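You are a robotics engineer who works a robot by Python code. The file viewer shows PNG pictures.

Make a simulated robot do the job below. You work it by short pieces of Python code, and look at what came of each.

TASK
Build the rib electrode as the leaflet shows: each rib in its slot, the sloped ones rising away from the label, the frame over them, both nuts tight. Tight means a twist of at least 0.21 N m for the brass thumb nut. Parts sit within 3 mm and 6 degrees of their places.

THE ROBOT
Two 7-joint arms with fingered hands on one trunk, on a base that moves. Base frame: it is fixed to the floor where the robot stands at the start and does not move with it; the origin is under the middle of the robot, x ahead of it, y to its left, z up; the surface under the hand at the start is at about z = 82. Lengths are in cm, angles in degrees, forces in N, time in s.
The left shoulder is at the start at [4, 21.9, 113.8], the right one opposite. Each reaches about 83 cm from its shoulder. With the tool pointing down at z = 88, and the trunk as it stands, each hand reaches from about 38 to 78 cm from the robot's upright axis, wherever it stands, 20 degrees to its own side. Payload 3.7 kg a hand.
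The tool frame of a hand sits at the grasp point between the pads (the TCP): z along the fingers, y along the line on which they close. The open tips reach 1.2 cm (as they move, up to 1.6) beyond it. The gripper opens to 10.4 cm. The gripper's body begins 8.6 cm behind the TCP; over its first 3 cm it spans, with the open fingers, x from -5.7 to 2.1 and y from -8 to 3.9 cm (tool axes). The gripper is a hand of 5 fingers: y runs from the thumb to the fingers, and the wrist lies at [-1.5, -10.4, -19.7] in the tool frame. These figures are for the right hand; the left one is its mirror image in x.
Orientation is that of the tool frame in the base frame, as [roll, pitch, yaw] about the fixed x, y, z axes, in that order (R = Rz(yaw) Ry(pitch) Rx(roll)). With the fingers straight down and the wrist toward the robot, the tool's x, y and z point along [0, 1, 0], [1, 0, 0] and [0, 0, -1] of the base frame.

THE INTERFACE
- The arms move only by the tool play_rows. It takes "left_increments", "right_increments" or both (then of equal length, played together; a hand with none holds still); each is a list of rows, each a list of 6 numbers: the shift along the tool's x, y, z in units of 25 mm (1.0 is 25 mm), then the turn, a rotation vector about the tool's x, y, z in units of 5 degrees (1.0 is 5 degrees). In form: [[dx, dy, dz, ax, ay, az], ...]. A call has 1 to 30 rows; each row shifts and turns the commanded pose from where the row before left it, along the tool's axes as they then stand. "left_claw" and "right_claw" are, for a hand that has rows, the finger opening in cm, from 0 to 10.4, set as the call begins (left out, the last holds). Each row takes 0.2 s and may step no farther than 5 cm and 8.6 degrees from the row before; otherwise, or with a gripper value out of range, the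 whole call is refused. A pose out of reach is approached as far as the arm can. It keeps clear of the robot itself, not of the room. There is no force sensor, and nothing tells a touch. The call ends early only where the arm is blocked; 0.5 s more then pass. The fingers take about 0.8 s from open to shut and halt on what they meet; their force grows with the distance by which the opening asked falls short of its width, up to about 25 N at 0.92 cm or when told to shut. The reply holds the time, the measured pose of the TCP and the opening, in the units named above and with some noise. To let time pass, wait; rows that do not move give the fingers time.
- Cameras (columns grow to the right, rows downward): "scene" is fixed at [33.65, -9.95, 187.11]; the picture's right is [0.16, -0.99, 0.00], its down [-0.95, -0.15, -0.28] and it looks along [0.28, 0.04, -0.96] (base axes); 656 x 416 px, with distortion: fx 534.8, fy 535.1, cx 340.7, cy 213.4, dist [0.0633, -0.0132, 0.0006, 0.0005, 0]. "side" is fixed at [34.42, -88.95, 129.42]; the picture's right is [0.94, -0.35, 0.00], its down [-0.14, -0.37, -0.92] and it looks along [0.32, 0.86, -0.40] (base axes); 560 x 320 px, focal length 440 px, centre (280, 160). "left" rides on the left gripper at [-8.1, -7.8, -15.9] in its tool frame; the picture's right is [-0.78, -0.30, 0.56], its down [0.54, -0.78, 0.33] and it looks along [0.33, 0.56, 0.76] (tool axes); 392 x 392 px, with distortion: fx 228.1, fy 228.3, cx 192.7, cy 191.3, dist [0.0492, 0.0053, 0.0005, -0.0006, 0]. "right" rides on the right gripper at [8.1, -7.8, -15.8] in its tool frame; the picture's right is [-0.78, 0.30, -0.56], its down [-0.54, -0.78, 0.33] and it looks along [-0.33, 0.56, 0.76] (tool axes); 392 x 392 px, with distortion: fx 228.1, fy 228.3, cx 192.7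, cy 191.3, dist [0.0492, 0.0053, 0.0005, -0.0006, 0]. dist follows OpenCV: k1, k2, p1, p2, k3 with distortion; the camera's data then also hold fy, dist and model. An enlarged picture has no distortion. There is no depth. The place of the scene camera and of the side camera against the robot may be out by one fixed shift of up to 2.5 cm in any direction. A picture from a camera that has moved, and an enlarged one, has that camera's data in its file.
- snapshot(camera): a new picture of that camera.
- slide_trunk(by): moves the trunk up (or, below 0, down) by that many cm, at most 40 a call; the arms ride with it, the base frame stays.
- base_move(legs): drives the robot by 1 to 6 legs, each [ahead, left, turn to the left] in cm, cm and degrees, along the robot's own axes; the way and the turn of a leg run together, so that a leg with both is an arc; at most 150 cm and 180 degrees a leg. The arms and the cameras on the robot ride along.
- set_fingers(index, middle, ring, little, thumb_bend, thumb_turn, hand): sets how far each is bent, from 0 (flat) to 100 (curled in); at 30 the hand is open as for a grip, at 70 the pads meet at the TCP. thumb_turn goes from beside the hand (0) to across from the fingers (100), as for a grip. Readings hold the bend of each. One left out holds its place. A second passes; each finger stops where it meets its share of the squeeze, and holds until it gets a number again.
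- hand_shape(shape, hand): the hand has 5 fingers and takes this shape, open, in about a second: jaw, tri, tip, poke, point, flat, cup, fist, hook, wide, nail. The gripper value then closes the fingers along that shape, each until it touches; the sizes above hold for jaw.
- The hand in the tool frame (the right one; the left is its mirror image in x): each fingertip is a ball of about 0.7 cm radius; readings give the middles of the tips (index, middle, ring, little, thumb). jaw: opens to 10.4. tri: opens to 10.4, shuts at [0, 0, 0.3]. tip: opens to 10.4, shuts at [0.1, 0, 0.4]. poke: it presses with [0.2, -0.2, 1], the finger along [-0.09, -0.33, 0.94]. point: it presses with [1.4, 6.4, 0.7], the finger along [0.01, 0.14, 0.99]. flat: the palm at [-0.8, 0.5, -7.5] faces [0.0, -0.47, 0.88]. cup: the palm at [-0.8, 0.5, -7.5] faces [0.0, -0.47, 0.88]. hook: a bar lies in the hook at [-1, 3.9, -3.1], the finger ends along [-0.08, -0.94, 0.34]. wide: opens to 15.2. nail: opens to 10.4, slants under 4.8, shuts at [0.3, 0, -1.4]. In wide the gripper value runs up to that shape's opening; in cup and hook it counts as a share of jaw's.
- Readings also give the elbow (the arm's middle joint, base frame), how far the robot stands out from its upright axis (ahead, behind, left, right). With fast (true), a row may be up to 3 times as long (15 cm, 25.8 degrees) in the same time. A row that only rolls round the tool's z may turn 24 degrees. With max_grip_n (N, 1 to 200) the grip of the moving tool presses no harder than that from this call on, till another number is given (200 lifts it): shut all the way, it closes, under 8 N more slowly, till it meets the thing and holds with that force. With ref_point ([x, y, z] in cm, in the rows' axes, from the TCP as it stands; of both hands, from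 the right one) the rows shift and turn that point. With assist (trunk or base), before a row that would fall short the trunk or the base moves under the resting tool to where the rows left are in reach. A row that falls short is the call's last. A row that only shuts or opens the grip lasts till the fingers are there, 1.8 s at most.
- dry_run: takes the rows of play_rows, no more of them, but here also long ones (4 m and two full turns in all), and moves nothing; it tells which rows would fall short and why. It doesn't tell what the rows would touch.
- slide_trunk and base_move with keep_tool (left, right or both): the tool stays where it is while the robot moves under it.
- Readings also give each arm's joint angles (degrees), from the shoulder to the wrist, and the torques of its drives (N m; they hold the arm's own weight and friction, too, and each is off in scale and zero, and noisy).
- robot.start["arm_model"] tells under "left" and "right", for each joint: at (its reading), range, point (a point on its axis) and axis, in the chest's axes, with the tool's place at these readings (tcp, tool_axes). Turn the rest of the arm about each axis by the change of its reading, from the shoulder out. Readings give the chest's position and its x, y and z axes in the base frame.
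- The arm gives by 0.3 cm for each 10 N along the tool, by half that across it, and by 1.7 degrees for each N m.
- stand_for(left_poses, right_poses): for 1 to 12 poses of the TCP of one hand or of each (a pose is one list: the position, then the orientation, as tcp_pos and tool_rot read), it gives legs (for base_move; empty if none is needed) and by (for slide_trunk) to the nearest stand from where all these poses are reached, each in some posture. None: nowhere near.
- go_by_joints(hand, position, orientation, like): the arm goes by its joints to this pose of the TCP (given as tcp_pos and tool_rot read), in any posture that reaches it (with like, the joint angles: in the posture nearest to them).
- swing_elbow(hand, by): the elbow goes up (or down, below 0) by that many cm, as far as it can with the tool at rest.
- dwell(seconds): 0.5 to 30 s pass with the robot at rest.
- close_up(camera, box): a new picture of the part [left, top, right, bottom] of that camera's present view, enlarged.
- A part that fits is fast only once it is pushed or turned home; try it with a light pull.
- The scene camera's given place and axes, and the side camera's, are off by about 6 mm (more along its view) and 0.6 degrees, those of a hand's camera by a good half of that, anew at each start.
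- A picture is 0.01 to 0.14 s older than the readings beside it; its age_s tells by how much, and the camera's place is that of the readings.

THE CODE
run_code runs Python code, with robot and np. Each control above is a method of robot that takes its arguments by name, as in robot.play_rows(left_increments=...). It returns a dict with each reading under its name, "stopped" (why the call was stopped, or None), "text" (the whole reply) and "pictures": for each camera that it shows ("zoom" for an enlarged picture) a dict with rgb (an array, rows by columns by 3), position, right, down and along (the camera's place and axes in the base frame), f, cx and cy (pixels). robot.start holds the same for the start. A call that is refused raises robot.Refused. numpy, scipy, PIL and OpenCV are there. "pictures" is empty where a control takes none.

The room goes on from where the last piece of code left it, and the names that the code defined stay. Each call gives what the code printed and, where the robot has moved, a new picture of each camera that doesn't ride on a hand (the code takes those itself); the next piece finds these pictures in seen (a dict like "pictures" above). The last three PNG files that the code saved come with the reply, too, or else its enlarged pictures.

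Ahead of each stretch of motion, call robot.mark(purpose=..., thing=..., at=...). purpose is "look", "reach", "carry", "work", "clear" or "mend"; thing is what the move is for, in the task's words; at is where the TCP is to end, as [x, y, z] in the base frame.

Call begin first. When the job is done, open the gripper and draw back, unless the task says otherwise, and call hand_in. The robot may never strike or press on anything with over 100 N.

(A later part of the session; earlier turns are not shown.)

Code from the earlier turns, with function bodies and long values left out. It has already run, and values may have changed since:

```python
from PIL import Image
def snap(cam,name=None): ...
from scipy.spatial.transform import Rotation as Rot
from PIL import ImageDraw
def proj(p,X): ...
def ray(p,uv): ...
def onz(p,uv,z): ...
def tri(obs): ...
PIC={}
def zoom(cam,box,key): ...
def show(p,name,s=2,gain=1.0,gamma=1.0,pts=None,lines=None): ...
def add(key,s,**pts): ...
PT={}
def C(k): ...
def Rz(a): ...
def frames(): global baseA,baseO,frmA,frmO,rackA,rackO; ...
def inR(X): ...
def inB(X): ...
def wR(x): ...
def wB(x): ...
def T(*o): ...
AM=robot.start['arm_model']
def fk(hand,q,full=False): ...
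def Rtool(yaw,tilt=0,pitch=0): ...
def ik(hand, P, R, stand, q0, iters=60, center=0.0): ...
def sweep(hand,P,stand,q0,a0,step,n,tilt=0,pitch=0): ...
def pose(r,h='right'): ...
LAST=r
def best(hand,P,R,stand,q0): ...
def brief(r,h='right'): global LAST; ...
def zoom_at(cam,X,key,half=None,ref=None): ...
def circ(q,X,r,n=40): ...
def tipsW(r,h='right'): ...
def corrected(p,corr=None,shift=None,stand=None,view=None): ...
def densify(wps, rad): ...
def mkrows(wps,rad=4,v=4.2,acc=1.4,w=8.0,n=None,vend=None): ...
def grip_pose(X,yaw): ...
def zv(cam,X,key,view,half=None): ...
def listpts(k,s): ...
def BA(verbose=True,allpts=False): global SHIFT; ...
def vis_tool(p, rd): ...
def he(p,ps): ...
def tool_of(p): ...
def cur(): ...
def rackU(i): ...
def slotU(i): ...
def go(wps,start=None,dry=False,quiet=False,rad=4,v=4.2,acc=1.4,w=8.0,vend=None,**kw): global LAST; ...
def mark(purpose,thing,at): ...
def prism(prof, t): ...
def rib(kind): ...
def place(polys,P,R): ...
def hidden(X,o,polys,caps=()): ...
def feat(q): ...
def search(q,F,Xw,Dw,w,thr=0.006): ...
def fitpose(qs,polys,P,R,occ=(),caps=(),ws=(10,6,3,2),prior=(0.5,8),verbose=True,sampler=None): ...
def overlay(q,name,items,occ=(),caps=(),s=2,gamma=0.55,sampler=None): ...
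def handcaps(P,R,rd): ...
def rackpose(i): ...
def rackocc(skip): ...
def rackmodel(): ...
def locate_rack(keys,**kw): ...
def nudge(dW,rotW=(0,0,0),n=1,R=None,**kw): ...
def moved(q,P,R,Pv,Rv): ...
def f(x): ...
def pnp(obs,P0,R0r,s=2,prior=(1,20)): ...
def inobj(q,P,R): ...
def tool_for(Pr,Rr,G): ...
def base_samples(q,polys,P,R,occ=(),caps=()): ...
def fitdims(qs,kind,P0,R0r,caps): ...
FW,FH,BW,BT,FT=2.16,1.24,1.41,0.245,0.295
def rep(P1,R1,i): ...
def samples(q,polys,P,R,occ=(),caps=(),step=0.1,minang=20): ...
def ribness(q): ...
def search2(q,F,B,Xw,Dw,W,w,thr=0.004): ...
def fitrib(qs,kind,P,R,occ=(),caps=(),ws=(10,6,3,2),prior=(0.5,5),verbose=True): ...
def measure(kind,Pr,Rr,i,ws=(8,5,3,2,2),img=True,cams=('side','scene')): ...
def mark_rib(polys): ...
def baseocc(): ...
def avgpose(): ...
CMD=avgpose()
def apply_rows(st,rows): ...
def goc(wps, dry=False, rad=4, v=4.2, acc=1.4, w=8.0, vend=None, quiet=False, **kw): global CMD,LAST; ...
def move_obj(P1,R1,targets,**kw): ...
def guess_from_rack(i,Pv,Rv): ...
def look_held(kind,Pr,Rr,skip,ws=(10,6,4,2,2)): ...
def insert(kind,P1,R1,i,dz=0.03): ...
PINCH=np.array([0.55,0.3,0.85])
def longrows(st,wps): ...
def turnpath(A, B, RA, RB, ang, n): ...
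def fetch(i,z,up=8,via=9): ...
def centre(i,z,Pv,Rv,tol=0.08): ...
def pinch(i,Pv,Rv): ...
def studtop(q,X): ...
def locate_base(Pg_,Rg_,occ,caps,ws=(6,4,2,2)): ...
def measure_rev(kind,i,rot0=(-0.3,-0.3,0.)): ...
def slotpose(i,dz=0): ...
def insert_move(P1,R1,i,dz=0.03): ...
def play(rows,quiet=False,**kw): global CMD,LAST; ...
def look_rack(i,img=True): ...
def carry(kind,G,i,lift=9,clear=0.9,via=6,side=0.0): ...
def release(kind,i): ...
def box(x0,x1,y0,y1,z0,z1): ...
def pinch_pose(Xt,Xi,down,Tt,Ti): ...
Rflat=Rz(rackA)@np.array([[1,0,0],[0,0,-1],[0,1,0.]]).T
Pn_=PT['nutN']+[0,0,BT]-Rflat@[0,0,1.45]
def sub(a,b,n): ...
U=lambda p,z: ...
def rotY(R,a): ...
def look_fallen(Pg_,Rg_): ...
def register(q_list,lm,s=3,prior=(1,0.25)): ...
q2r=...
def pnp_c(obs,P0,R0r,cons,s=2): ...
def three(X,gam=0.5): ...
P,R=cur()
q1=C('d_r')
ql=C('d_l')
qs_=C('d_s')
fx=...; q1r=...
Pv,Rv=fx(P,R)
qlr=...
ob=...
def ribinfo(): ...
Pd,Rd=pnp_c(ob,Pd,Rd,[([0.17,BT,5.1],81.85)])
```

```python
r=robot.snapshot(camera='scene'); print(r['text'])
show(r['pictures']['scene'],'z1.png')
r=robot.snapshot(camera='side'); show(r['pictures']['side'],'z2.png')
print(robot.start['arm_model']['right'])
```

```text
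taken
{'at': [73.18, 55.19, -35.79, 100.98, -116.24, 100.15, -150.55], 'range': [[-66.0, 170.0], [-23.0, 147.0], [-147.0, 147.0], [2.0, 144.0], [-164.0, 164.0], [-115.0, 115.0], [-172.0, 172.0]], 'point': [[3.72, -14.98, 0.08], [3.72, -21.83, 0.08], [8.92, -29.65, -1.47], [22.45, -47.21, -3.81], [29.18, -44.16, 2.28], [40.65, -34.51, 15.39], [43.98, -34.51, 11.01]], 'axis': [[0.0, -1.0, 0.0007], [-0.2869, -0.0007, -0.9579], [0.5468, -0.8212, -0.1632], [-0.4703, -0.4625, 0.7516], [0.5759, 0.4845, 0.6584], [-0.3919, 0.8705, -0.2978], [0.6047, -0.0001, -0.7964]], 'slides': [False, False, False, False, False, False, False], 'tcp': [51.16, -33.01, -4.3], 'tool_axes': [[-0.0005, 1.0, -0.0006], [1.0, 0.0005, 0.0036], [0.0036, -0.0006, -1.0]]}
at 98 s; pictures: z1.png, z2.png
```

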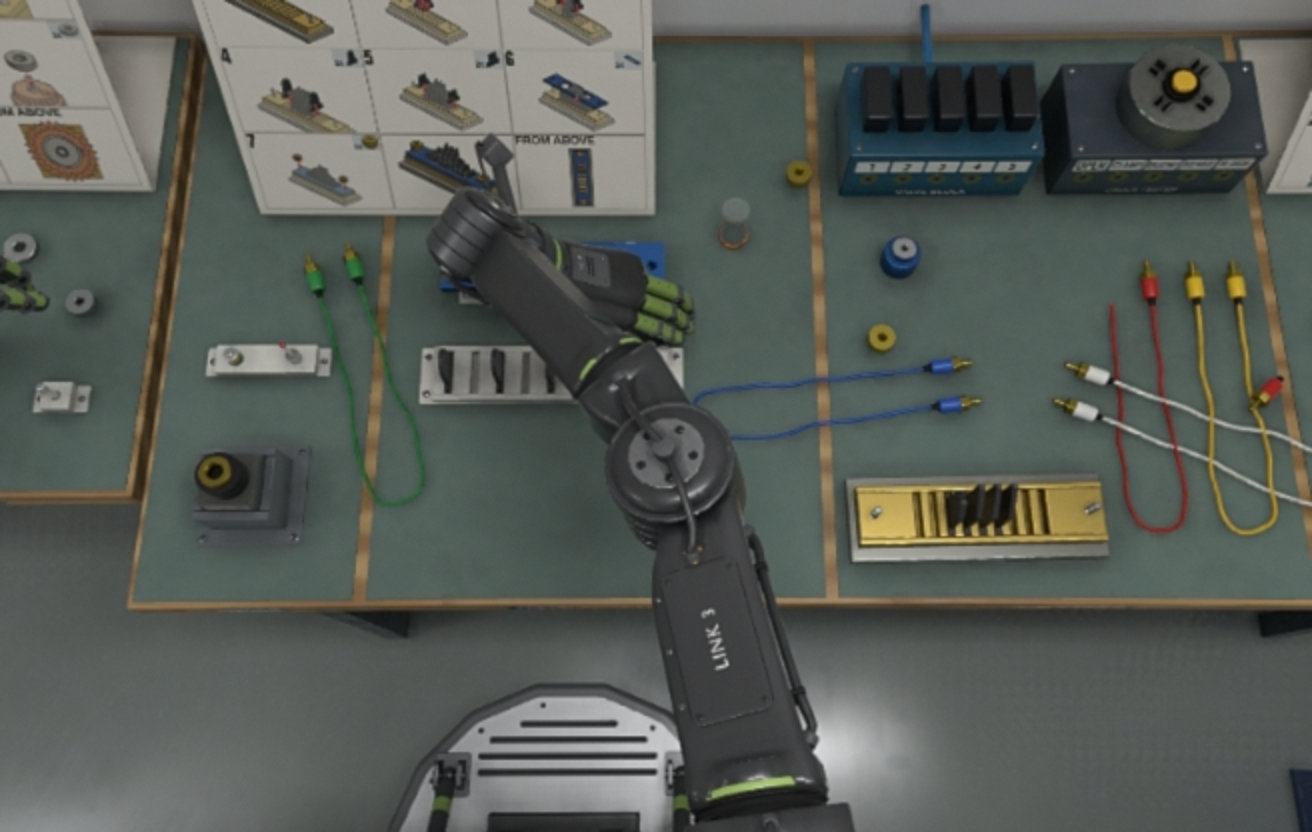

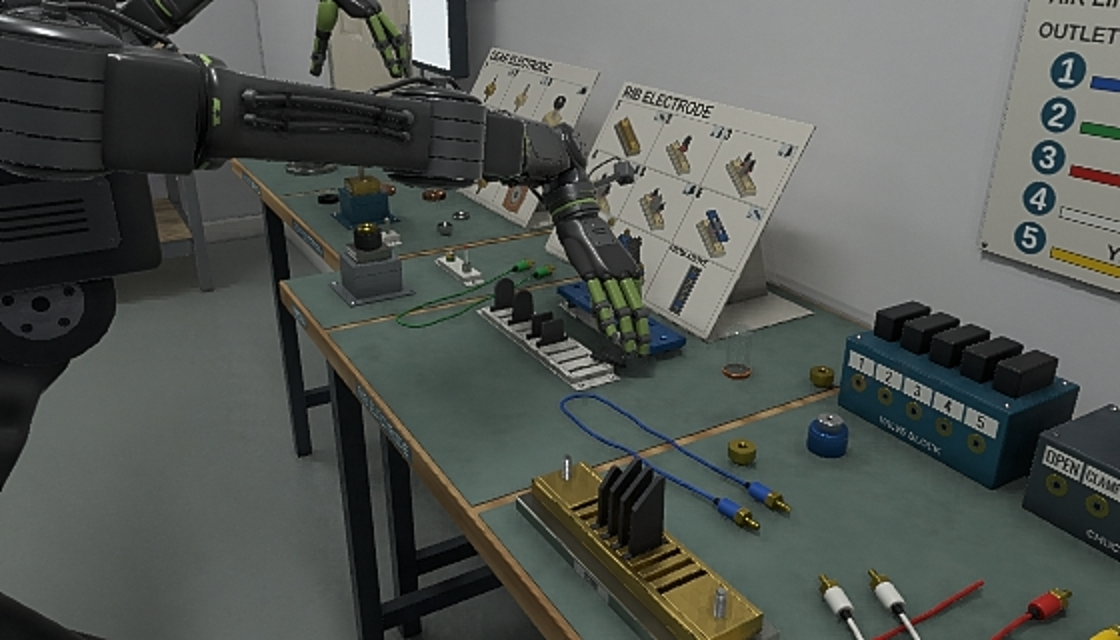

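```python
print(LAST['text'])
q0=np.array(LAST['right_joint angles'])
st=(15.49,2.43,9.7,119.7)
def tp(X,yaw,tilt,pitch=0):
    R=Rtool(yaw,tilt,pitch); return np.array(X)-R@PINCH,R
print(Rtool(0,30)[:,2])
for name,X,yaws,tilts in [('nut',[77.8,-22.6,83.9],(-20,10,30),(0,50,60,-50,-60)),('slot7',wB([0,slotU(7),87.7]),(baseA-2.5,),(0,20,30,40,-20,-30,-40))]:
    for yw in yaws:
        for t in tilts:
            q,e,m,j=best('right',*tp(X,yw,t),st,q0); print(name,yw,t,q.round(0),round(e,2),round(m),j)
```

```text
time: 98.3
left_tcp_pos: [52.99, 44.92, 112.13]
left_tool_rot: [179.9, 0.2, 65.1]
left_grip_width: 10.37
left_shape: jaw
left_bend: [30.0, 30.0, 30.0, 30.0, 30.0, 97.0]
left_fingertips: [[-0.68, 5.73, 0.33], [1.07, 5.88, 0.34], [2.82, 5.98, 0.04], [4.26, 5.73, -1.86], [-0.01, -5.88, 0.19]]
left_joint angles: [56.1, 72.9, -24.1, 105.9, 93.8, -87.4, -6.1]
left_joint torques: [14.62, 6.22, 5.78, 0.02, -0.2, 0.6, 0.15]
left_elbow: [19.72, 55.61, 115.21]
right_tcp_pos: [75.28, 4.14, 85.08]
right_tool_rot: [-178.9, 3.8, 17.2]
right_grip_width: 2.02
right_shape: fingers
right_bend: [53.0, 18.0, 18.0, 18.0, 71.0, 99.0]
right_fingertips: [[0.62, 2.77, 0.62], [-1.09, 8.0, -0.12], [-2.97, 7.66, -0.62], [-4.71, 6.49, -2.57], [0.36, -0.65, 0.16]]
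right_joint angles: [77.6, -7.8, -99.7, 31.6, -117.5, 98.5, -56.5]
right_joint torques: [17.52, -2.49, 2.36, -1.11, -0.57, 0.36, -0.08]
right_elbow: [52.29, -7.33, 112.72]
right joints allow a turn about the tool's z of: [0.0, -120.0]
trunk travel left (down, up): [-43.4, 3.7]
robot x, y, heading: [15.49, 2.43, 9.7]
stands out: [62.7, 31.9, 59.4, 27.7]
chest position: [16.1, 2.61, 119.66]
chest axes: [[0.9854, 0.1703, -0.0026], [-0.1703, 0.9854, -0.0021], [0.0022, 0.0025, 1.0]]
[ 0.     0.5   -0.866]
nut -20 0 [  84.   53. -109.   89. -135.   57.  -93.] 0.0 29 5
nut -20 50 [  69.   67. -108.   83.  -74.   -8. -136.] 0.0 36 7
nut -20 60 [  57.   66.  -98.   77. -111.  -16.  -96.] 0.0 49 3
nut -20 -50 [  81.   20. -119.   58. -132.   91. -115.] 0.0 24 6
nut -20 -60 [  77.   13. -121.   47. -133.   94. -122.] 0.0 21 6
nut 10 0 [  80.   59. -104.   85. -121.   37. -135.] 0.0 37 7
nut 10 50 [  79.   50. -134.   47. -151.  -48.  -57.] 0.0 13 5
nut 10 60 [  24.   41.   -7.   66.  -90.   59. -172.] 5.62 0 7
nut 10 -50 [  88.   33. -129.   87. -150.   77. -115.] 0.0 14 5
nut 10 -60 [  86.   27. -132.   83. -151.   84. -116.] 0.0 13 5
nut 30 0 [  92.   57. -123.   80.  -90.   22. -172.] 0.79 0 7
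nut 30 50 [  67.   34. -138.    8. -151.  -80.  -53.] 1.77 6 4
nut 30 60 [  64.   35. -131.    8. -151.  -82.  -49.] 3.49 6 4
nut 30 -50 [  96.   38. -142.   97. -164.   62. -111.] 0.01 0 5
nut 30 -60 [  95.   30. -147.   95. -164.   72. -109.] 0.34 0 3
slot7 8.622548897601106 0 [  30.  101.  -61.  111. -113.   24. -149.] 0.0 23 7
slot7 8.622548897601106 20 [ 123.  105. -138.  103.  -90.   39. -172.] 2.46 0 7
slot7 8.622548897601106 30 [ 142.  113. -147.  100.  -89.   50. -172.] 4.14 0 7
slot7 8.622548897601106 40 [ 158.  126. -147.   95.  -91.   66. -172.] 5.43 0 7
slot7 8.622548897601106 -20 [  81.   95. -106.  121. -147.   50. -134.] 0.0 17 5
slot7 8.622548897601106 -30 [  72.   91. -101.  125. -158.   61. -128.] 0.0 6 5
slot7 8.622548897601106 -40 [ 113.   82. -147.  126. -164.   72. -122.] 0.46 0 5
at 98 s; pictures: none, as the robot has not moved
```

```python
rng=np.array(AM['right']['range']); rs=np.random.RandomState(0)
def fam(P,R,st,n=25):
    out=[]
    for k in range(n):
        q,e,m,j=best('right',P,R,st,rng[:,0]+(rng[:,1]-rng[:,0])*rs.uniform(0.1,0.9,7))
        if e<0.1 and not any(np.abs(q-o[0]).max()<15 for o in out): out.append((q,m,j))
    return out
for t in (30,40):
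    for s in [st]:
        for q,m,j in fam(*tp(wB([0,slotU(7),87.7]),baseA-2.5,t),s): print(t,s,q.round(0),round(m),j, 'elbow',fk('right',q,True)[2][3].round(0))
```

```text
30 (15.49, 2.43, 9.7, 119.7) [ 26.  96. -63.  88. -19.  33. 133.] 39 7 elbow [  4. -54.   2.]
30 (15.49, 2.43, 9.7, 119.7) [ 96.  24. 124.  88. 109.  92.  76.] 23 6 elbow [ 32. -36.   2.]
30 (15.49, 2.43, 9.7, 119.7) [  1.  36.  43.  88.  70. -93. -17.] 22 6 elbow [  6. -42. -25.]
30 (15.49, 2.43, 9.7, 119.7) [  97.   24.  125.   88.  -72.  -91. -105.] 22 3 elbow [ 32. -36.   3.]
30 (15.49, 2.43, 9.7, 119.7) [ -39.  117.  -28.   88. -135.  -40.  -91.] 27 1 elbow [ 13. -51.  10.]
30 (15.49, 2.43, 9.7, 119.7) [ -6. 100. -38.  88.  -3.  32. 122.] 47 2 elbow [  6. -53.   4.]
30 (15.49, 2.43, 9.7, 119.7) [-29.  65.  27.  88. 107. -56. -16.] 37 1 elbow [ -1. -51. -12.]
30 (15.49, 2.43, 9.7, 119.7) [  93.   97. -121.   88.  144.  -37.  -35.] 20 5 elbow [  2. -54.  -1.]
30 (15.49, 2.43, 9.7, 119.7) [167.  78. 147.  88.   5.  32. 116.] 0 3 elbow [  7. -53.   5.]
40 (15.49, 2.43, 9.7, 119.7) [ 94.  31. 129.  79. 105.  96.  83.] 18 3 elbow [ 30. -39.   1.]
40 (15.49, 2.43, 9.7, 119.7) [ 17.  92. -55.  79.  -7.  44. 127.] 45 7 elbow [  5. -54.   0.]
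40 (15.49, 2.43, 9.7, 119.7) [  1.  93. -40.  79.  -5.  44. 126.] 46 7 elbow [  5. -54.   0.]
40 (15.49, 2.43, 9.7, 119.7) [-10.  51.  31.  79.  97. -77. -16.] 38 6 elbow [  2. -47. -19.]
40 (15.49, 2.43, 9.7, 119.7) [-25.  67.  20.  79. 122. -59. -23.] 41 1 elbow [  0. -51. -12.]
40 (15.49, 2.43, 9.7, 119.7) [ 46.  92. -83.  79. -10.  44. 129.] 43 7 elbow [  5. -54.  -0.]
40 (15.49, 2.43, 9.7, 119.7) [ -47.  112.  -20.   79. -141.  -50.  -82.] 19 1 elbow [ 13. -52.   6.]
40 (15.49, 2.43, 9.7, 119.7) [ 94.  31. 129.  79. -75. -96. -97.] 18 3 elbow [ 30. -39.   1.]
40 (15.49, 2.43, 9.7, 119.7) [-23.  96. -22.  79.   3.  44. 120.] 43 1 elbow [  6. -53.   2.]
at 98 s; pictures: none, as the robot has not moved
```

```python
def track(poses,st,q):
    for P,R in poses: q,e,m,j=best('right',P,R,st,q)
    return q,e,m,j
for dy,dx,dh,dz in [(0,0,0,-10),(0,0,0,-20),(-10,0,0,0),(-20,0,0,0),(-30,0,0,0),(0,-10,0,0),(0,0,-15,0),(0,0,-30,0),(-10,-5,0,0),(-20,-5,0,0)]:
    d=Rz(9.7)@[dx,dy,0]; s=(st[0]+d[0],st[1]+d[1],st[2]+dh,st[3]+dz); q=np.array([80,59,-104,85,-121,37,-135.])
    for t in (0,10,20,30,40):
        q,e,m,j=best('right',*tp(wB([0,slotU(7),87.7]),baseA-2.5,t),s,q)
        if t in(0,30,40): print((dx,dy,dh,dz),t,q.round(0),round(e,2),round(m),j)
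```

```text
(0, 0, 0, -10) 0 [  54.  106.  -64.  115.  -96.   42. -163.] 0.0 9 7
(0, 0, 0, -10) 30 [ 161.  119. -138.   99.  -90.   78. -172.] 2.4 0 7
(0, 0, 0, -10) 40 [ 170.  125. -139.   94.  -88.   85. -172.] 2.89 0 7
(0, 0, 0, -20) 0 [  79.  102.  -64.  112.  -90.   67. -167.] 0.0 5 7
(0, 0, 0, -20) 30 [ 170.  112. -135.   94.  -82.   88. -172.] 0.32 0 1
(0, 0, 0, -20) 40 [ 170.  113. -135.   89.  -75.   88. -172.] 0.56 0 1
(0, -10, 0, 0) 0 [  70.   93.  -95.  126. -136.   42. -125.] 0.0 18 4
(0, -10, 0, 0) 30 [ 126.  104. -147.  110.  -80.   31. -172.] 0.66 0 7
(0, -10, 0, 0) 40 [ 126.  106. -147.  109.  -74.   32. -172.] 2.72 0 7
(0, -20, 0, 0) 0 [  57.   79.  -81.  135. -148.   62. -108.] 0.0 9 4
(0, -20, 0, 0) 30 [   9.   90.  -42.  123. -120.   17. -122.] 0.0 21 4
(0, -20, 0, 0) 40 [  95.   90. -131.  117.  -66.    8. -172.] 0.1 0 7
(0, -30, 0, 0) 0 [  85.   56. -113.  137. -151.   75.  -83.] 0.0 7 4
(0, -30, 0, 0) 30 [  -1.   61.  -21.  132. -138.   49. -119.] 0.0 12 4
(0, -30, 0, 0) 40 [  -9.   61.  -14.  127. -126.   38. -127.] 0.0 17 4
(-10, 0, 0, 0) 0 [  95.   82. -117.   93. -104.   33. -158.] 0.0 14 7
(-10, 0, 0, 0) 30 [   7.   69.   -8.   83.  -90.   50. -172.] 3.99 0 7
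(-10, 0, 0, 0) 40 [   6.   61.    3.   80.  -90.   59. -172.] 5.33 0 7
(0, 0, -15, 0) 0 [  96.   74. -119.  102. -109.   32. -155.] 0.0 17 7
(0, 0, -15, 0) 30 [  25.   67.  -30.   91.  -90.   51. -172.] 3.8 0 7
(0, 0, -15, 0) 40 [  18.   58.  -13.   86.  -90.   61. -172.] 5.12 0 7
(0, 0, -30, 0) 0 [  98.   47. -123.   88.  -96.   27. -161.] 0.0 11 7
(0, 0, -30, 0) 30 [  58.   50.  -63.   80.  -90.   50. -172.] 4.42 0 7
(0, 0, -30, 0) 40 [  48.   46.  -46.   76.  -90.   58. -172.] 5.76 0 7
(-5, -10, 0, 0) 0 [  66.   85.  -88.  117. -131.   44. -129.] 0.0 27 4
(-5, -10, 0, 0) 30 [ -13.   65.    7.  100.  -90.   48. -172.] 0.17 0 7
(-5, -10, 0, 0) 40 [ -10.   55.   13.   97.  -90.   57. -172.] 1.63 0 7
(-5, -20, 0, 0) 0 [  70.   73.  -92.  125. -142.   59. -110.] 0.0 19 4
(-5, -20, 0, 0) 30 [  47.   82.  -73.  114. -109.   22. -133.] 0.0 30 4
(-5, -20, 0, 0) 40 [  -5.   70.  -13.  108.  -89.   32. -159.] 0.0 13 7
at 98 s; pictures: none, as the robot has not moved
```

```python
seenb={}
for k,p in PIC.items():
    rd=p.get('rd')
    if rd and 'right_bend' in rd and rd['right_shape']=='fingers':
        seenb[tuple(rd['right_bend'])]=(rd['right_fingertips'][0],rd['right_fingertips'][4])
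for b in sorted(seenb): print(b,seenb[b])
Xt=Pd+Rd@[-2.84,-0.13,-0.55]; Xi=Pd+Rd@[2.84,-0.16,-0.55]
print(inR(Xt),inR(Xi))
Tt=np.array([0.15,-2.85,1.05]); Ti=np.array([0.62,2.8,1.04])
Pg,Rg=pinch_pose(Xt,Xi,np.array([0,0,-1.]),Tt,Ti); print(Pg,Rg)
Pc=Pg-[-0.23,0,0.15]
rows=goc([(CMD[0]+[0,0,1.5],CMD[1]),(Pc+[0,0,2.2],Rg),(Pc,Rg)],dry=True)
a=zv('side',[np.array([84,-17,83.])],'t1','',70); show(a,'z1.png',gamma=0.7)
b=zv('scene',[np.array([84,-17,83.])],'t2','',80); show(b,'z2.png',gamma=0.7)
```

```text
[ 1.287 -8.509 83.807] [  5.346 -12.328  82.712]
[73.45  -1.256 84.286] [[ 0.617  0.77  -0.162]
 [ 0.787 -0.608  0.107]
 [-0.016 -0.194 -0.981]]
8 every row is in reach
right fingertips at the last pose, as now bent (base frame): [[76.1, -2.4, 82.8], [79.2, -7.0, 82.5], [77.9, -8.3, 83.1], [76.2, -9.2, 85.2], [73.4, -0.6, 83.8]]
at 98 s; pictures: scene, side, z1.png, z2.png
```

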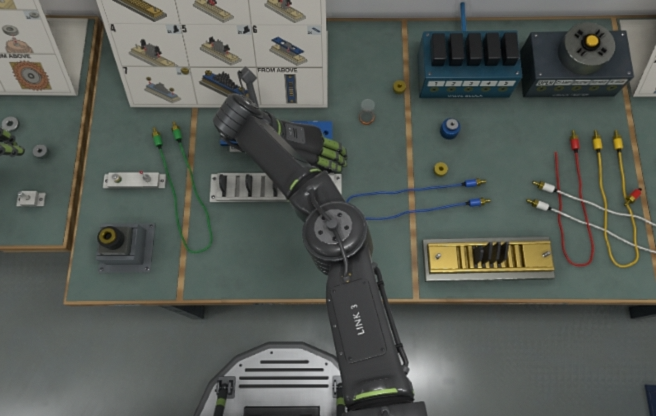

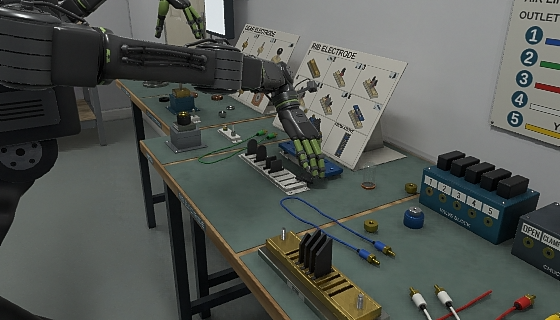

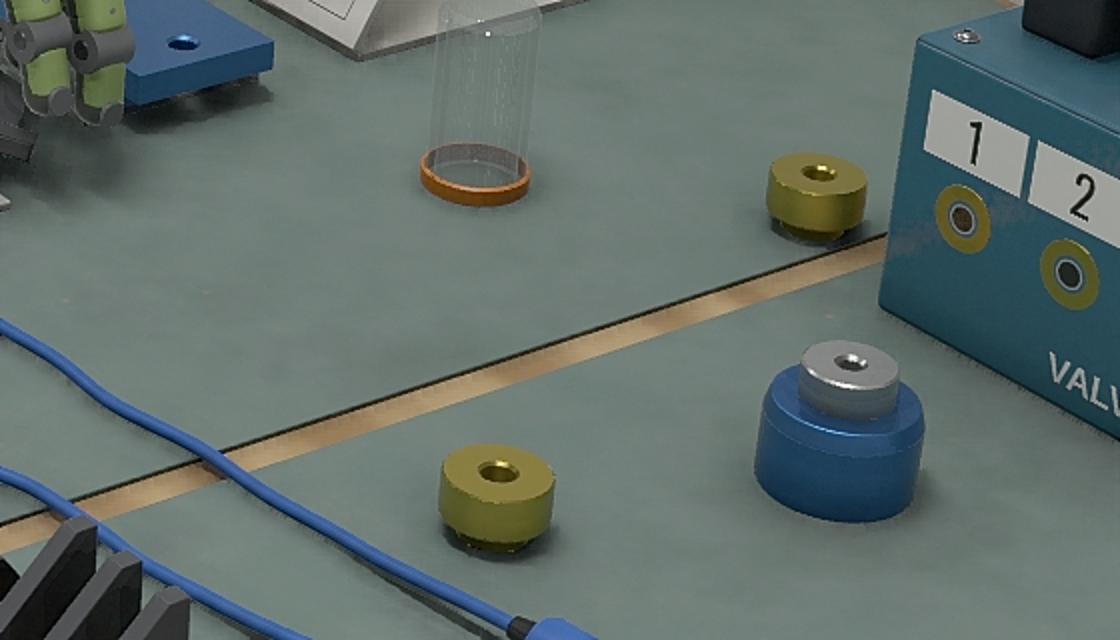

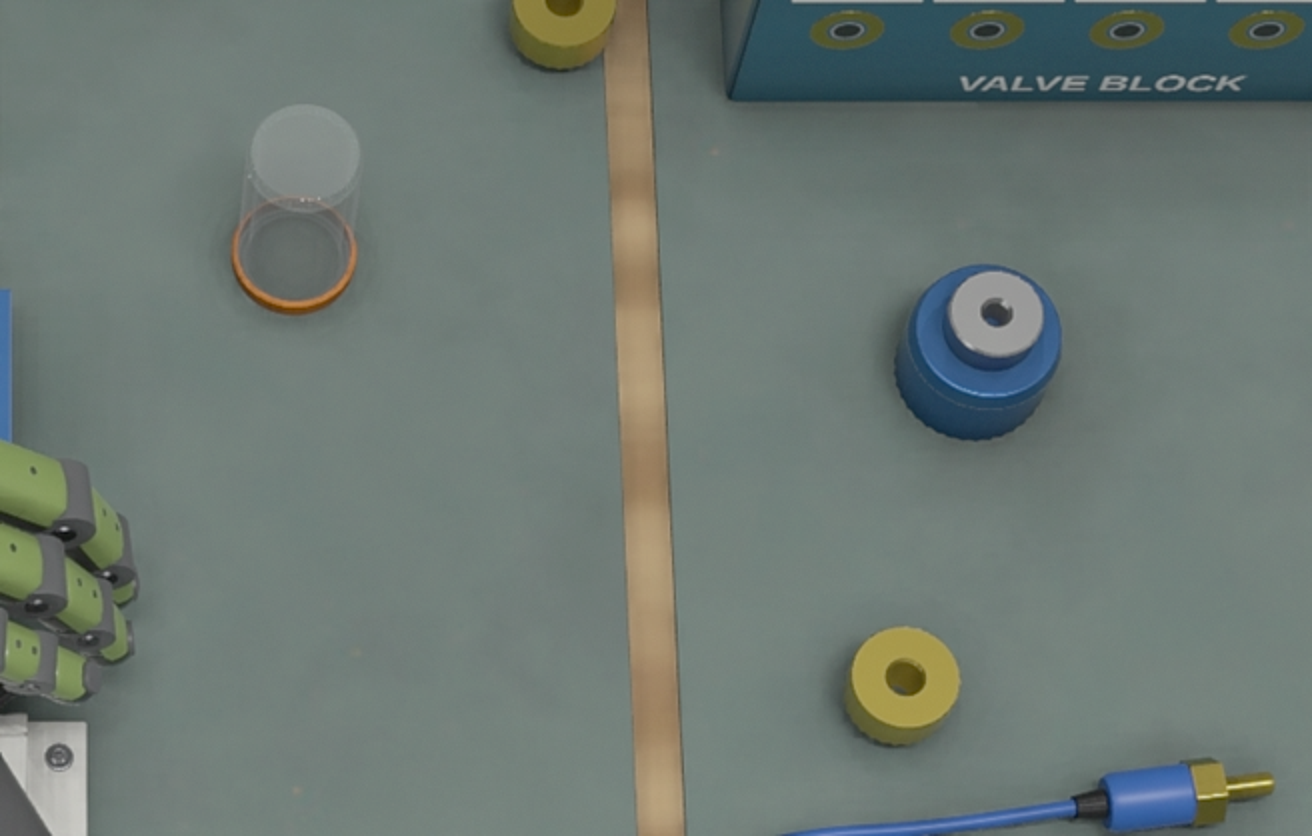

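```python
mark('mend','dropped pointed rib',Pg)
r=robot.set_fingers(index=48,middle=2,ring=2,little=2,thumb_bend=51,thumb_turn=97,hand='right'); brief(r)
r=goc([(CMD[0]+[-0.3,-1.0,1.3],CMD[1]@Rot.from_rotvec(Rot.from_matrix(CMD[1].T@Rg).as_rotvec()*0.2).as_matrix()),(Pc+[0,0,2.2],Rg),(Pc+[0,0,1.1],Rg)],rad=1.5,acc=1.0,vend=0.6)
print(LAST['right_fingertips'])
three(Pd+Rd@[0,0,0])
```

```text
t 99.6 stopped None | pos [75.27, 4.16, 85.06] rot [-178.8, 3.8, 17.2] w 5.42 fingers [48.0, 6.0, 2.0, 4.0, 39.0, 99.0]
 tips [0.61, 3.65, 0.4] [0.36, -3.3, 0.34] mid [-1.03, 9.88, -1.22] q [77.6, -7.9, -99.7, 31.6, -117.5, 98.5, -56.5] elbow [52.29, -7.33, 112.72]
 tau [17.39, -1.75, 2.38, -0.95, -0.61, 0.39, -0.02] base [15.49, 2.43, 9.7] chest [16.1, 2.62, 119.66]
t 102.1 stopped None | pos [73.72, -1.29, 84.93] rot [-168.8, 1.0, 52.1] w 7.62 fingers [48.0, 2.0, 2.0, 0.0, 33.0, 100.0]
 tips [0.61, 3.65, 0.4] [0.37, -5.52, 0.37] mid [-1.08, 10.29, -1.63] q [80.8, 22.0, -100.4, 76.7, -120.4, 82.8, -71.3] elbow [54.53, -23.38, 114.73]
 tau [16.3, -0.92, 5.53, -0.26, -0.58, 0.14, 0.03] base [15.49, 2.43, 9.7] chest [15.99, 2.52, 119.56]
10 rows; cam-cmd [-0.028  0.078 -0.183] read-cmd [ 0.04  -0.034 -0.306] [-0.049  0.06   0.187]
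[[0.61, 3.65, 0.4], [-1.08, 10.29, -1.63], [-3.19, 9.47, -2.19], [-5.29, 7.68, -3.74], [0.37, -5.52, 0.37]]
at 102 s; pictures: scene, side, z1.png, z2.png, z3.png
```

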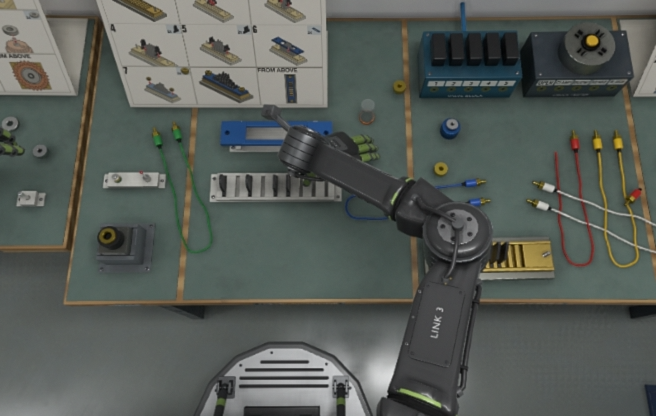

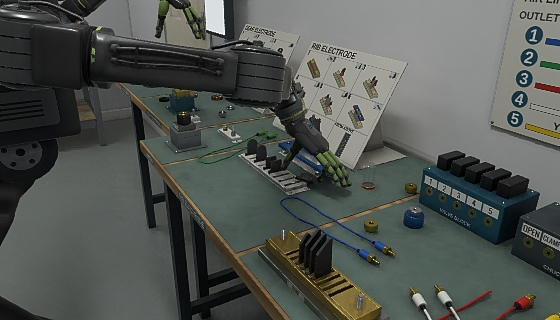

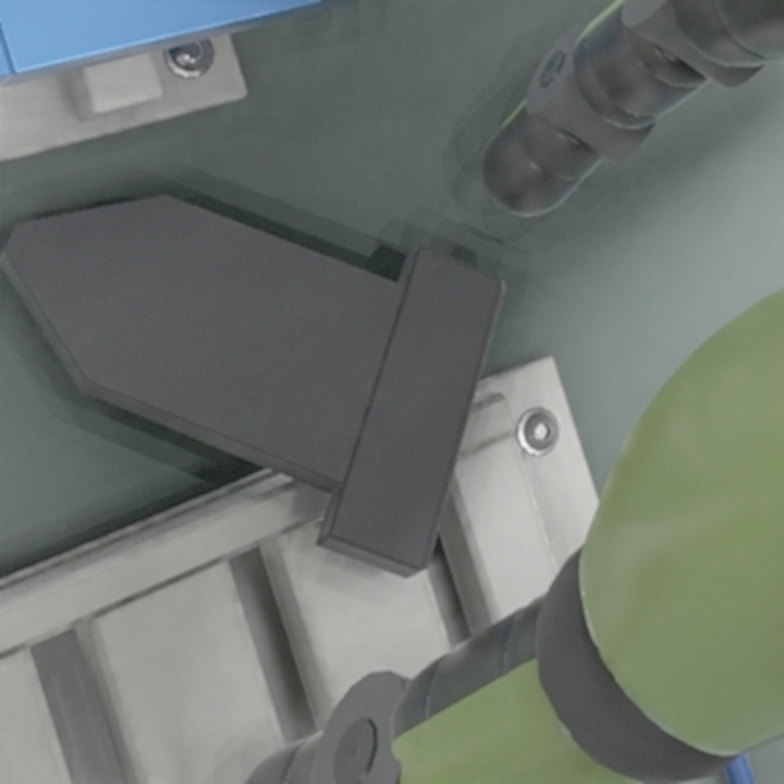

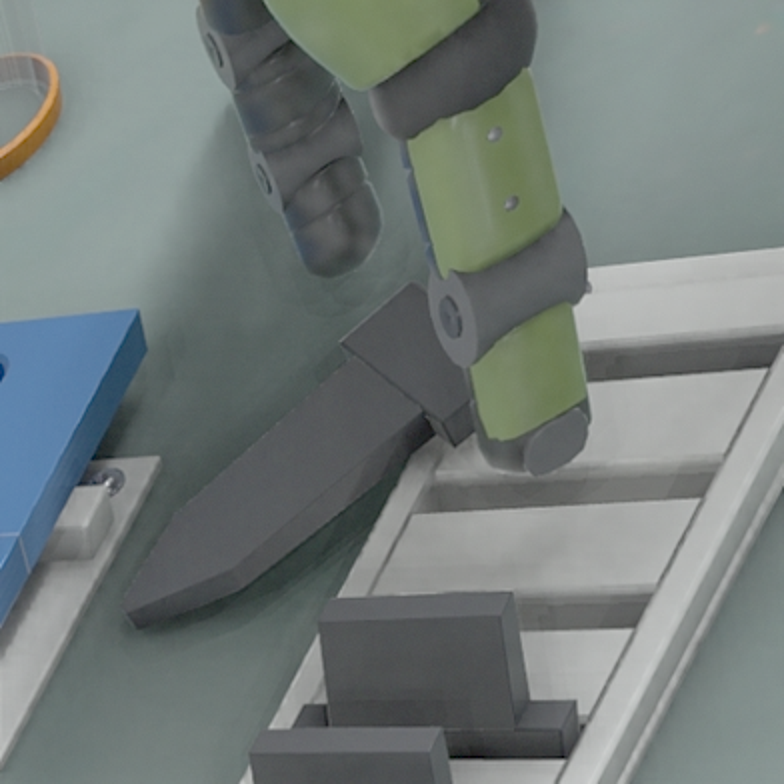

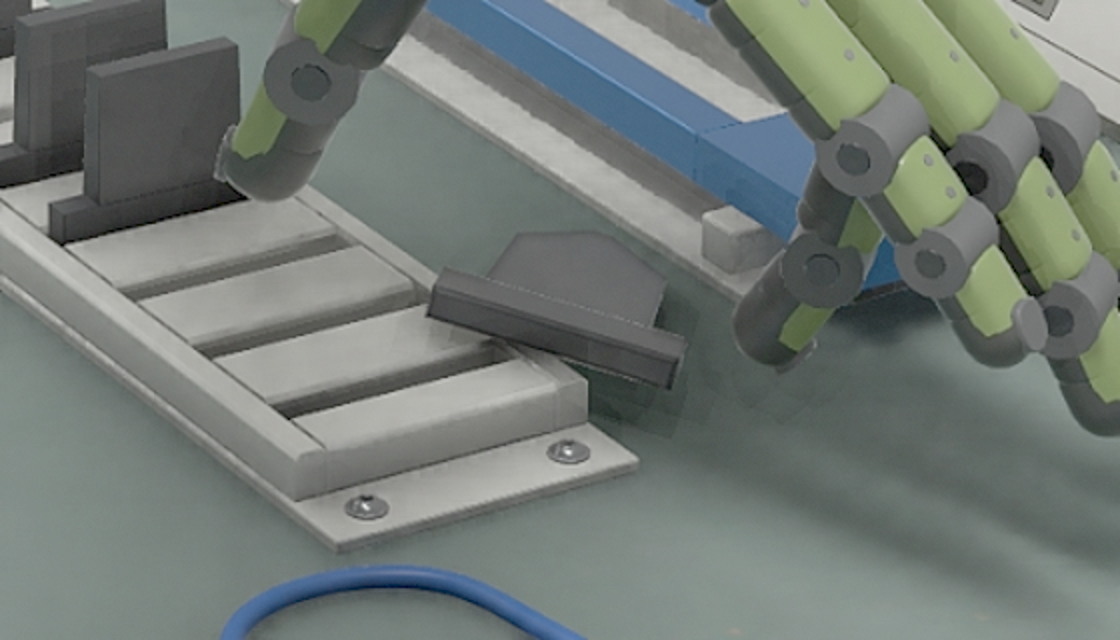

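```python
r=robot.set_fingers(thumb_bend=51,hand='right'); brief(r)
def look_fallen(Pd,Rd,img=True):
    P,R=cur(); caps=handcaps(P,R,LAST)+[(P+R@[0,-4.6,-5.5],P+R@[-1,-4,-9],2.6)]
    q=zv('right',[Pd+Rd@[0,0,1.0]],'d_r','dx',65)
    P1,R1=fitpose([q],rib('pointed'),Pd,Rd,caps=caps,ws=(20,14,8,4,2,2),prior=(0.5,0.15))
    D=Rd@R1.T; Pv,Rv=D@(P-P1)+Pd,D@R; t=np.array(LAST['right_fingertips'])
    print('vis-cmd',Pv-CMD[0],'cam-cmd',P-CMD[0])
    for nm,b in (('index',t[0]+[0,-0.1,0.42]),('thumb',t[4]+[0,0.05,0.55])):
        X=Pv+Rv@b; print(nm,'in rib',Rd.T@(X-Pd),'rack',inR(X))
    overlay(q,'z1.png',[(rib('pointed'),P1,R1)],caps=caps)
    s=zv('side',[Pd+[0,0,1]],'d_s','',40); pts=proj(s,np.array([Pv+Rv@(t[0]+[0,-0.1,0.42]),Pv+Rv@(t[4]+[0,0.05,0.55])]))
    overlay(s,'z2.png',[(rib('pointed'),Pd,Rd)]); im=Image.open('z2.png'); d=ImageDraw.Draw(im)
    for X,u in zip((Pv+Rv@t[0],Pv+Rv@t[4]),pts*2):
        rr=2*0.68*s['f']/((X-s['position'])@s['along']); d.ellipse([u[0]-rr,u[1]-rr,u[0]+rr,u[1]+rr],outline=(0,255,255))
    im.save('z2.png')
    return Pv,Rv
Pv,Rv=look_fallen(Pd,Rd)
```

```text
t 103.0 stopped None | pos [73.71, -1.3, 84.95] rot [-168.8, 1.0, 52.1] w 7.65 fingers [48.0, 2.0, 2.0, 1.0, 33.0, 100.0]
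 tips [0.61, 3.65, 0.4] [0.58, -5.64, 0.18] mid [-1.08, 10.29, -1.63] q [80.8, 22.0, -100.4, 76.7, -120.4, 82.9, -71.3] elbow [54.53, -23.38, 114.73]
 tau [16.38, -0.76, 5.53, -0.29, -0.57, 0.11, -0.04] base [15.49, 2.43, 9.7] chest [15.99, 2.51, 119.56]
fit n [317] med|r| 0.4 inl 0.73 d [-0.138 -0.347  0.319 -1.748  0.812  0.035] sd [0.015 0.048 0.011 0.672 0.224 0.203]
vis-cmd [-0.194 -0.341 -0.506] cam-cmd [-0.033  0.069 -0.164]
index in rib [ 3.699 -0.808 -0.927] rack [  5.888 -13.185  83.235]
thumb in rib [-5.424 -0.999 -0.393] rack [-0.221 -6.654 85.128]
at 103 s; pictures: scene, side, z1.png, z2.png
```

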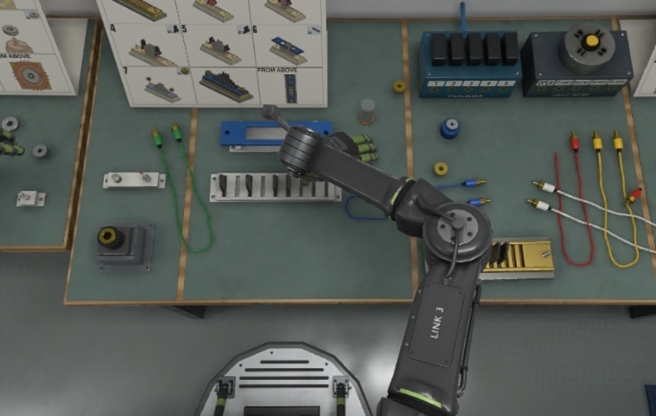

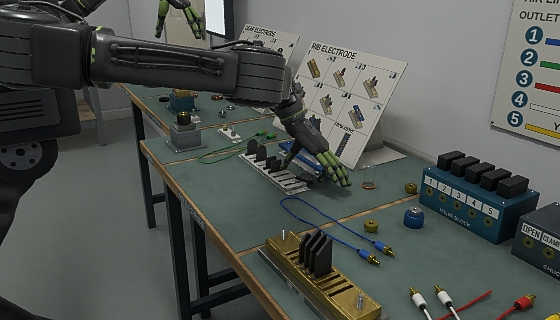

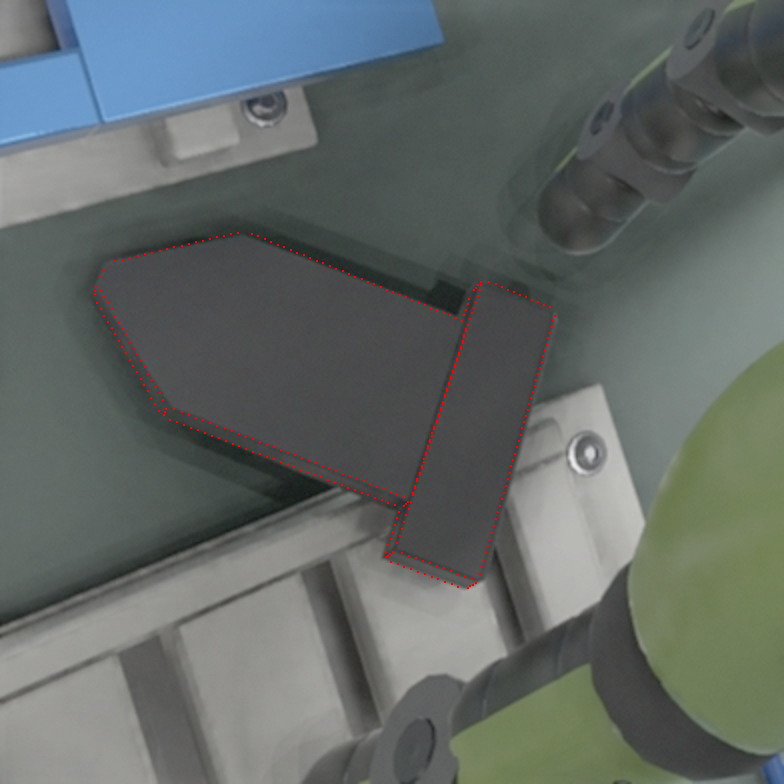

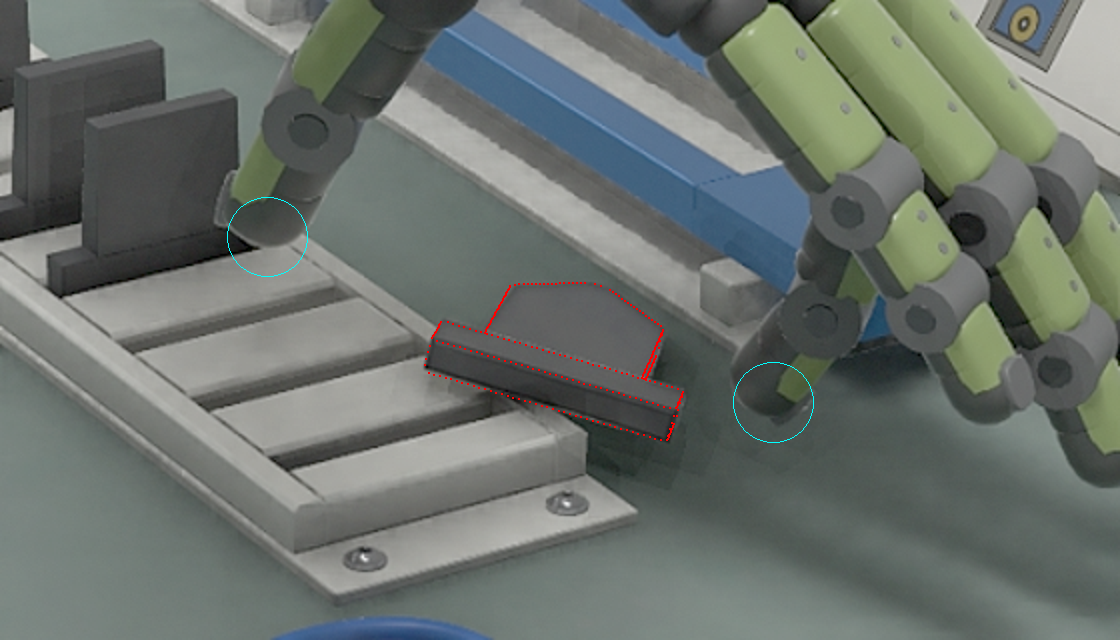

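```python
r=robot.set_fingers(thumb_bend=53,thumb_turn=97,hand='right'); brief(r); print(r['text'][:300])
```

```text
t 104.3 stopped None | pos [73.71, -1.3, 84.95] rot [-168.8, 1.0, 52.1] w 7.37 fingers [48.0, 2.0, 2.0, 1.0, 33.0, 100.0]
 tips [0.61, 3.65, 0.4] [0.54, -5.26, 0.34] mid [-1.08, 10.29, -1.63] q [80.8, 22.0, -100.4, 76.7, -120.4, 82.9, -71.3] elbow [54.53, -23.38, 114.73]
 tau [16.42, -0.58, 5.6, -0.43, -0.56, 0.12, -0.03] base [15.49, 2.43, 9.7] chest [15.99, 2.51, 119.56]
time: 104.3
left_tcp_pos: [53.0, 44.92, 112.14]
left_tool_rot: [179.9, 0.2, 65.1]
left_grip_width: 10.37
left_shape: jaw
left_bend: [30.0, 30.0, 30.0, 30.0, 30.0, 97.0]
left_fingertips: [[-0.68, 5.73, 0.33], [1.07, 5.88, 0.34], [2.82, 5.98, 0.04], [4.26, 5.73, -1.86], [-0.01, -5.88, 0.19]]
left_join
at 104 s; pictures: scene, side
```

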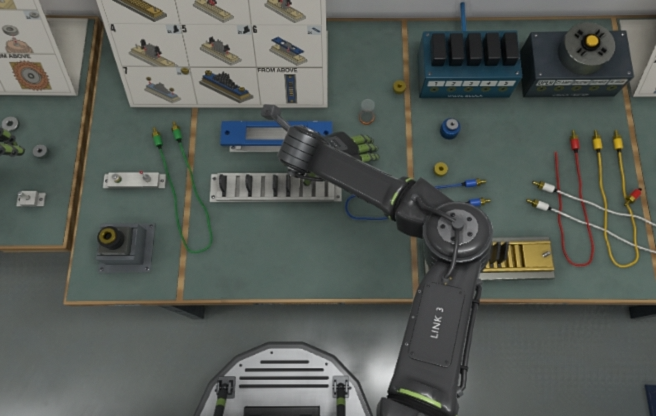

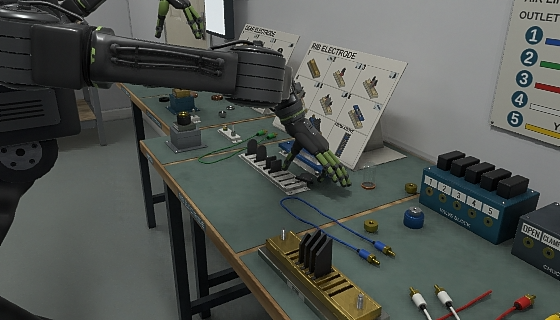

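```python
P,R=cur()
a=zv('side',[P+R@[0,-2,-5]],'t1','',60); show(a,'z1.png',gamma=0.6)
b=zv('left',[P+R@[0,-2,-4]],'t2','g1l',55); show(b,'z2.png',gamma=0.6)
c=snap('right'); show(c,'z3.png',gamma=0.7)
print([k for k in robot.start.keys()])
print(robot.start['text'][:3000])
```

```text
['stopped', 'text', 'time', 'left_tcp_pos', 'left_tool_rot', 'left_grip_width', 'left_shape', 'left_bend', 'left_fingertips', 'left_joint angles', 'left_joint torques', 'left_elbow', 'right_tcp_pos', 'right_tool_rot', 'right_grip_width', 'right_shape', 'right_bend', 'right_fingertips', 'right_joint angles', 'right_joint torques', 'right_elbow', 'trunk travel left (down, up)', 'robot x, y, heading', 'stands out', 'chest position', 'chest axes', 'pictures', 'arm_model']
time: 0.0
left_tcp_pos: [57.14, 17.38, 110.16]
left_tool_rot: [-179.9, 0.0, 90.0]
left_grip_width: 10.37
left_shape: jaw
left_bend: [30.0, 30.0, 30.0, 30.0, 30.0, 97.0]
left_fingertips: [[-0.68, 5.73, 0.33], [1.07, 5.88, 0.34], [2.82, 5.98, 0.04], [4.26, 5.73, -1.86], [-0.01, -5.88, 0.19]]
left_joint angles: [83.5, 31.2, -48.1, 91.5, 53.1, -103.6, 42.1]
left_joint torques: [24.17, 0.4, 5.61, 0.88, -0.8, 0.43, 0.22]
left_elbow: [31.87, 36.98, 111.84]
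right_tcp_pos: [51.71, -33.24, 108.92]
right_tool_rot: [-179.9, 0.0, 90.1]
right_grip_width: 10.37
right_shape: jaw
right_bend: [30.0, 30.0, 30.0, 30.0, 30.0, 97.0]
right_fingertips: [[0.62, 5.77, 0.28], [-1.11, 5.82, 0.41], [-2.83, 5.93, -0.03], [-4.23, 5.75, -1.86], [0.04, -5.9, 0.18]]
right_joint angles: [73.2, 55.2, -35.8, 101.0, -116.2, 100.1, -150.6]
right_joint torques: [12.16, 1.7, 5.42, 0.23, -0.37, -0.77, -0.04]
right_elbow: [22.61, -47.37, 109.49]
trunk travel left (down, up): [-37.5, 9.6]
robot x, y, heading: [-0.02, -0.49, 0.1]
stands out: [64.7, 35.9, 44.9, 55.2]
chest position: [0.31, 0.02, 113.69]
chest axes: [[1.0, 0.0, -0.0025], [0.0, 1.0, 0.0007], [0.0025, -0.0007, 1.0]]
at 104 s; pictures: z1.png, z2.png, z3.png
```

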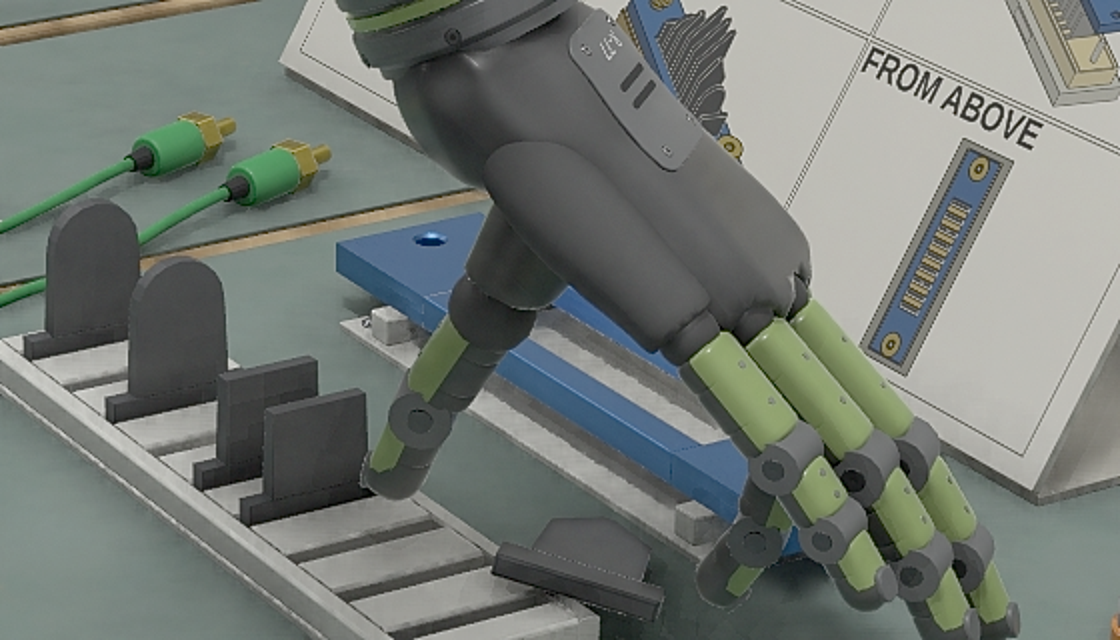

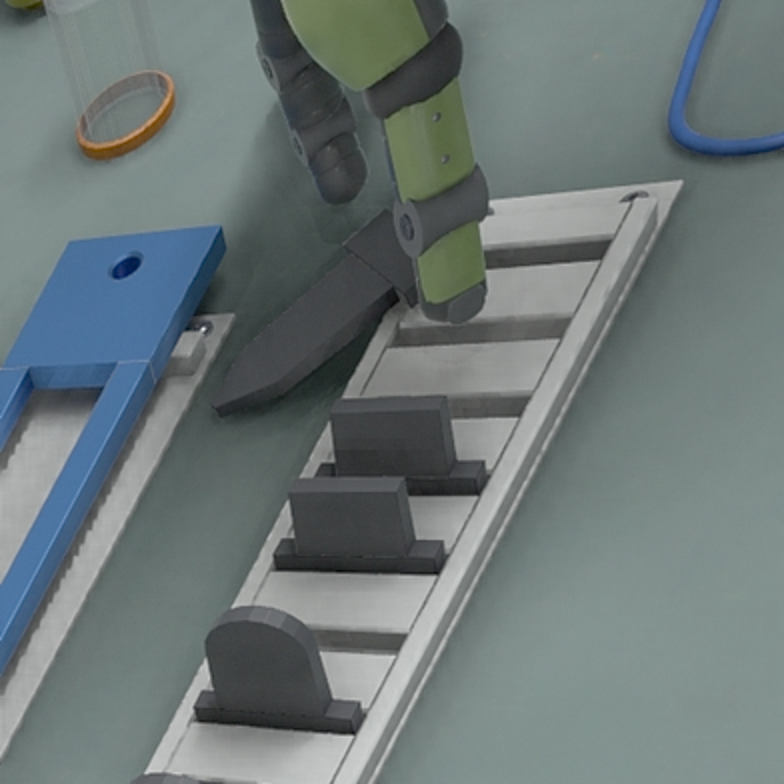

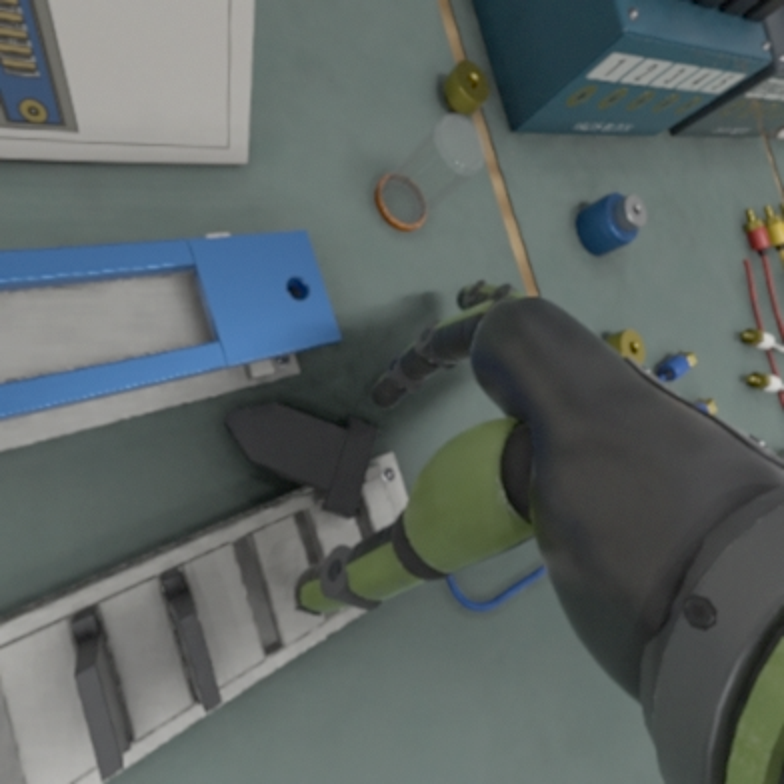

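```python
r=robot.set_fingers(thumb_bend=56,thumb_turn=97,hand='right'); brief(r)
```

```text
t 105.6 stopped None | pos [73.71, -1.3, 84.95] rot [-168.8, 1.0, 52.1] w 7.03 fingers [48.0, 2.0, 2.0, 1.0, 33.0, 100.0]
 tips [0.61, 3.65, 0.4] [0.37, -4.95, 0.42] mid [-1.08, 10.29, -1.63] q [80.8, 22.0, -100.4, 76.7, -120.4, 82.9, -71.3] elbow [54.53, -23.38, 114.73]
 tau [16.35, -0.68, 5.54, -0.41, -0.56, 0.14, -0.05] base [15.49, 2.43, 9.7] chest [15.99, 2.51, 119.56]
at 106 s; pictures: scene, side
```

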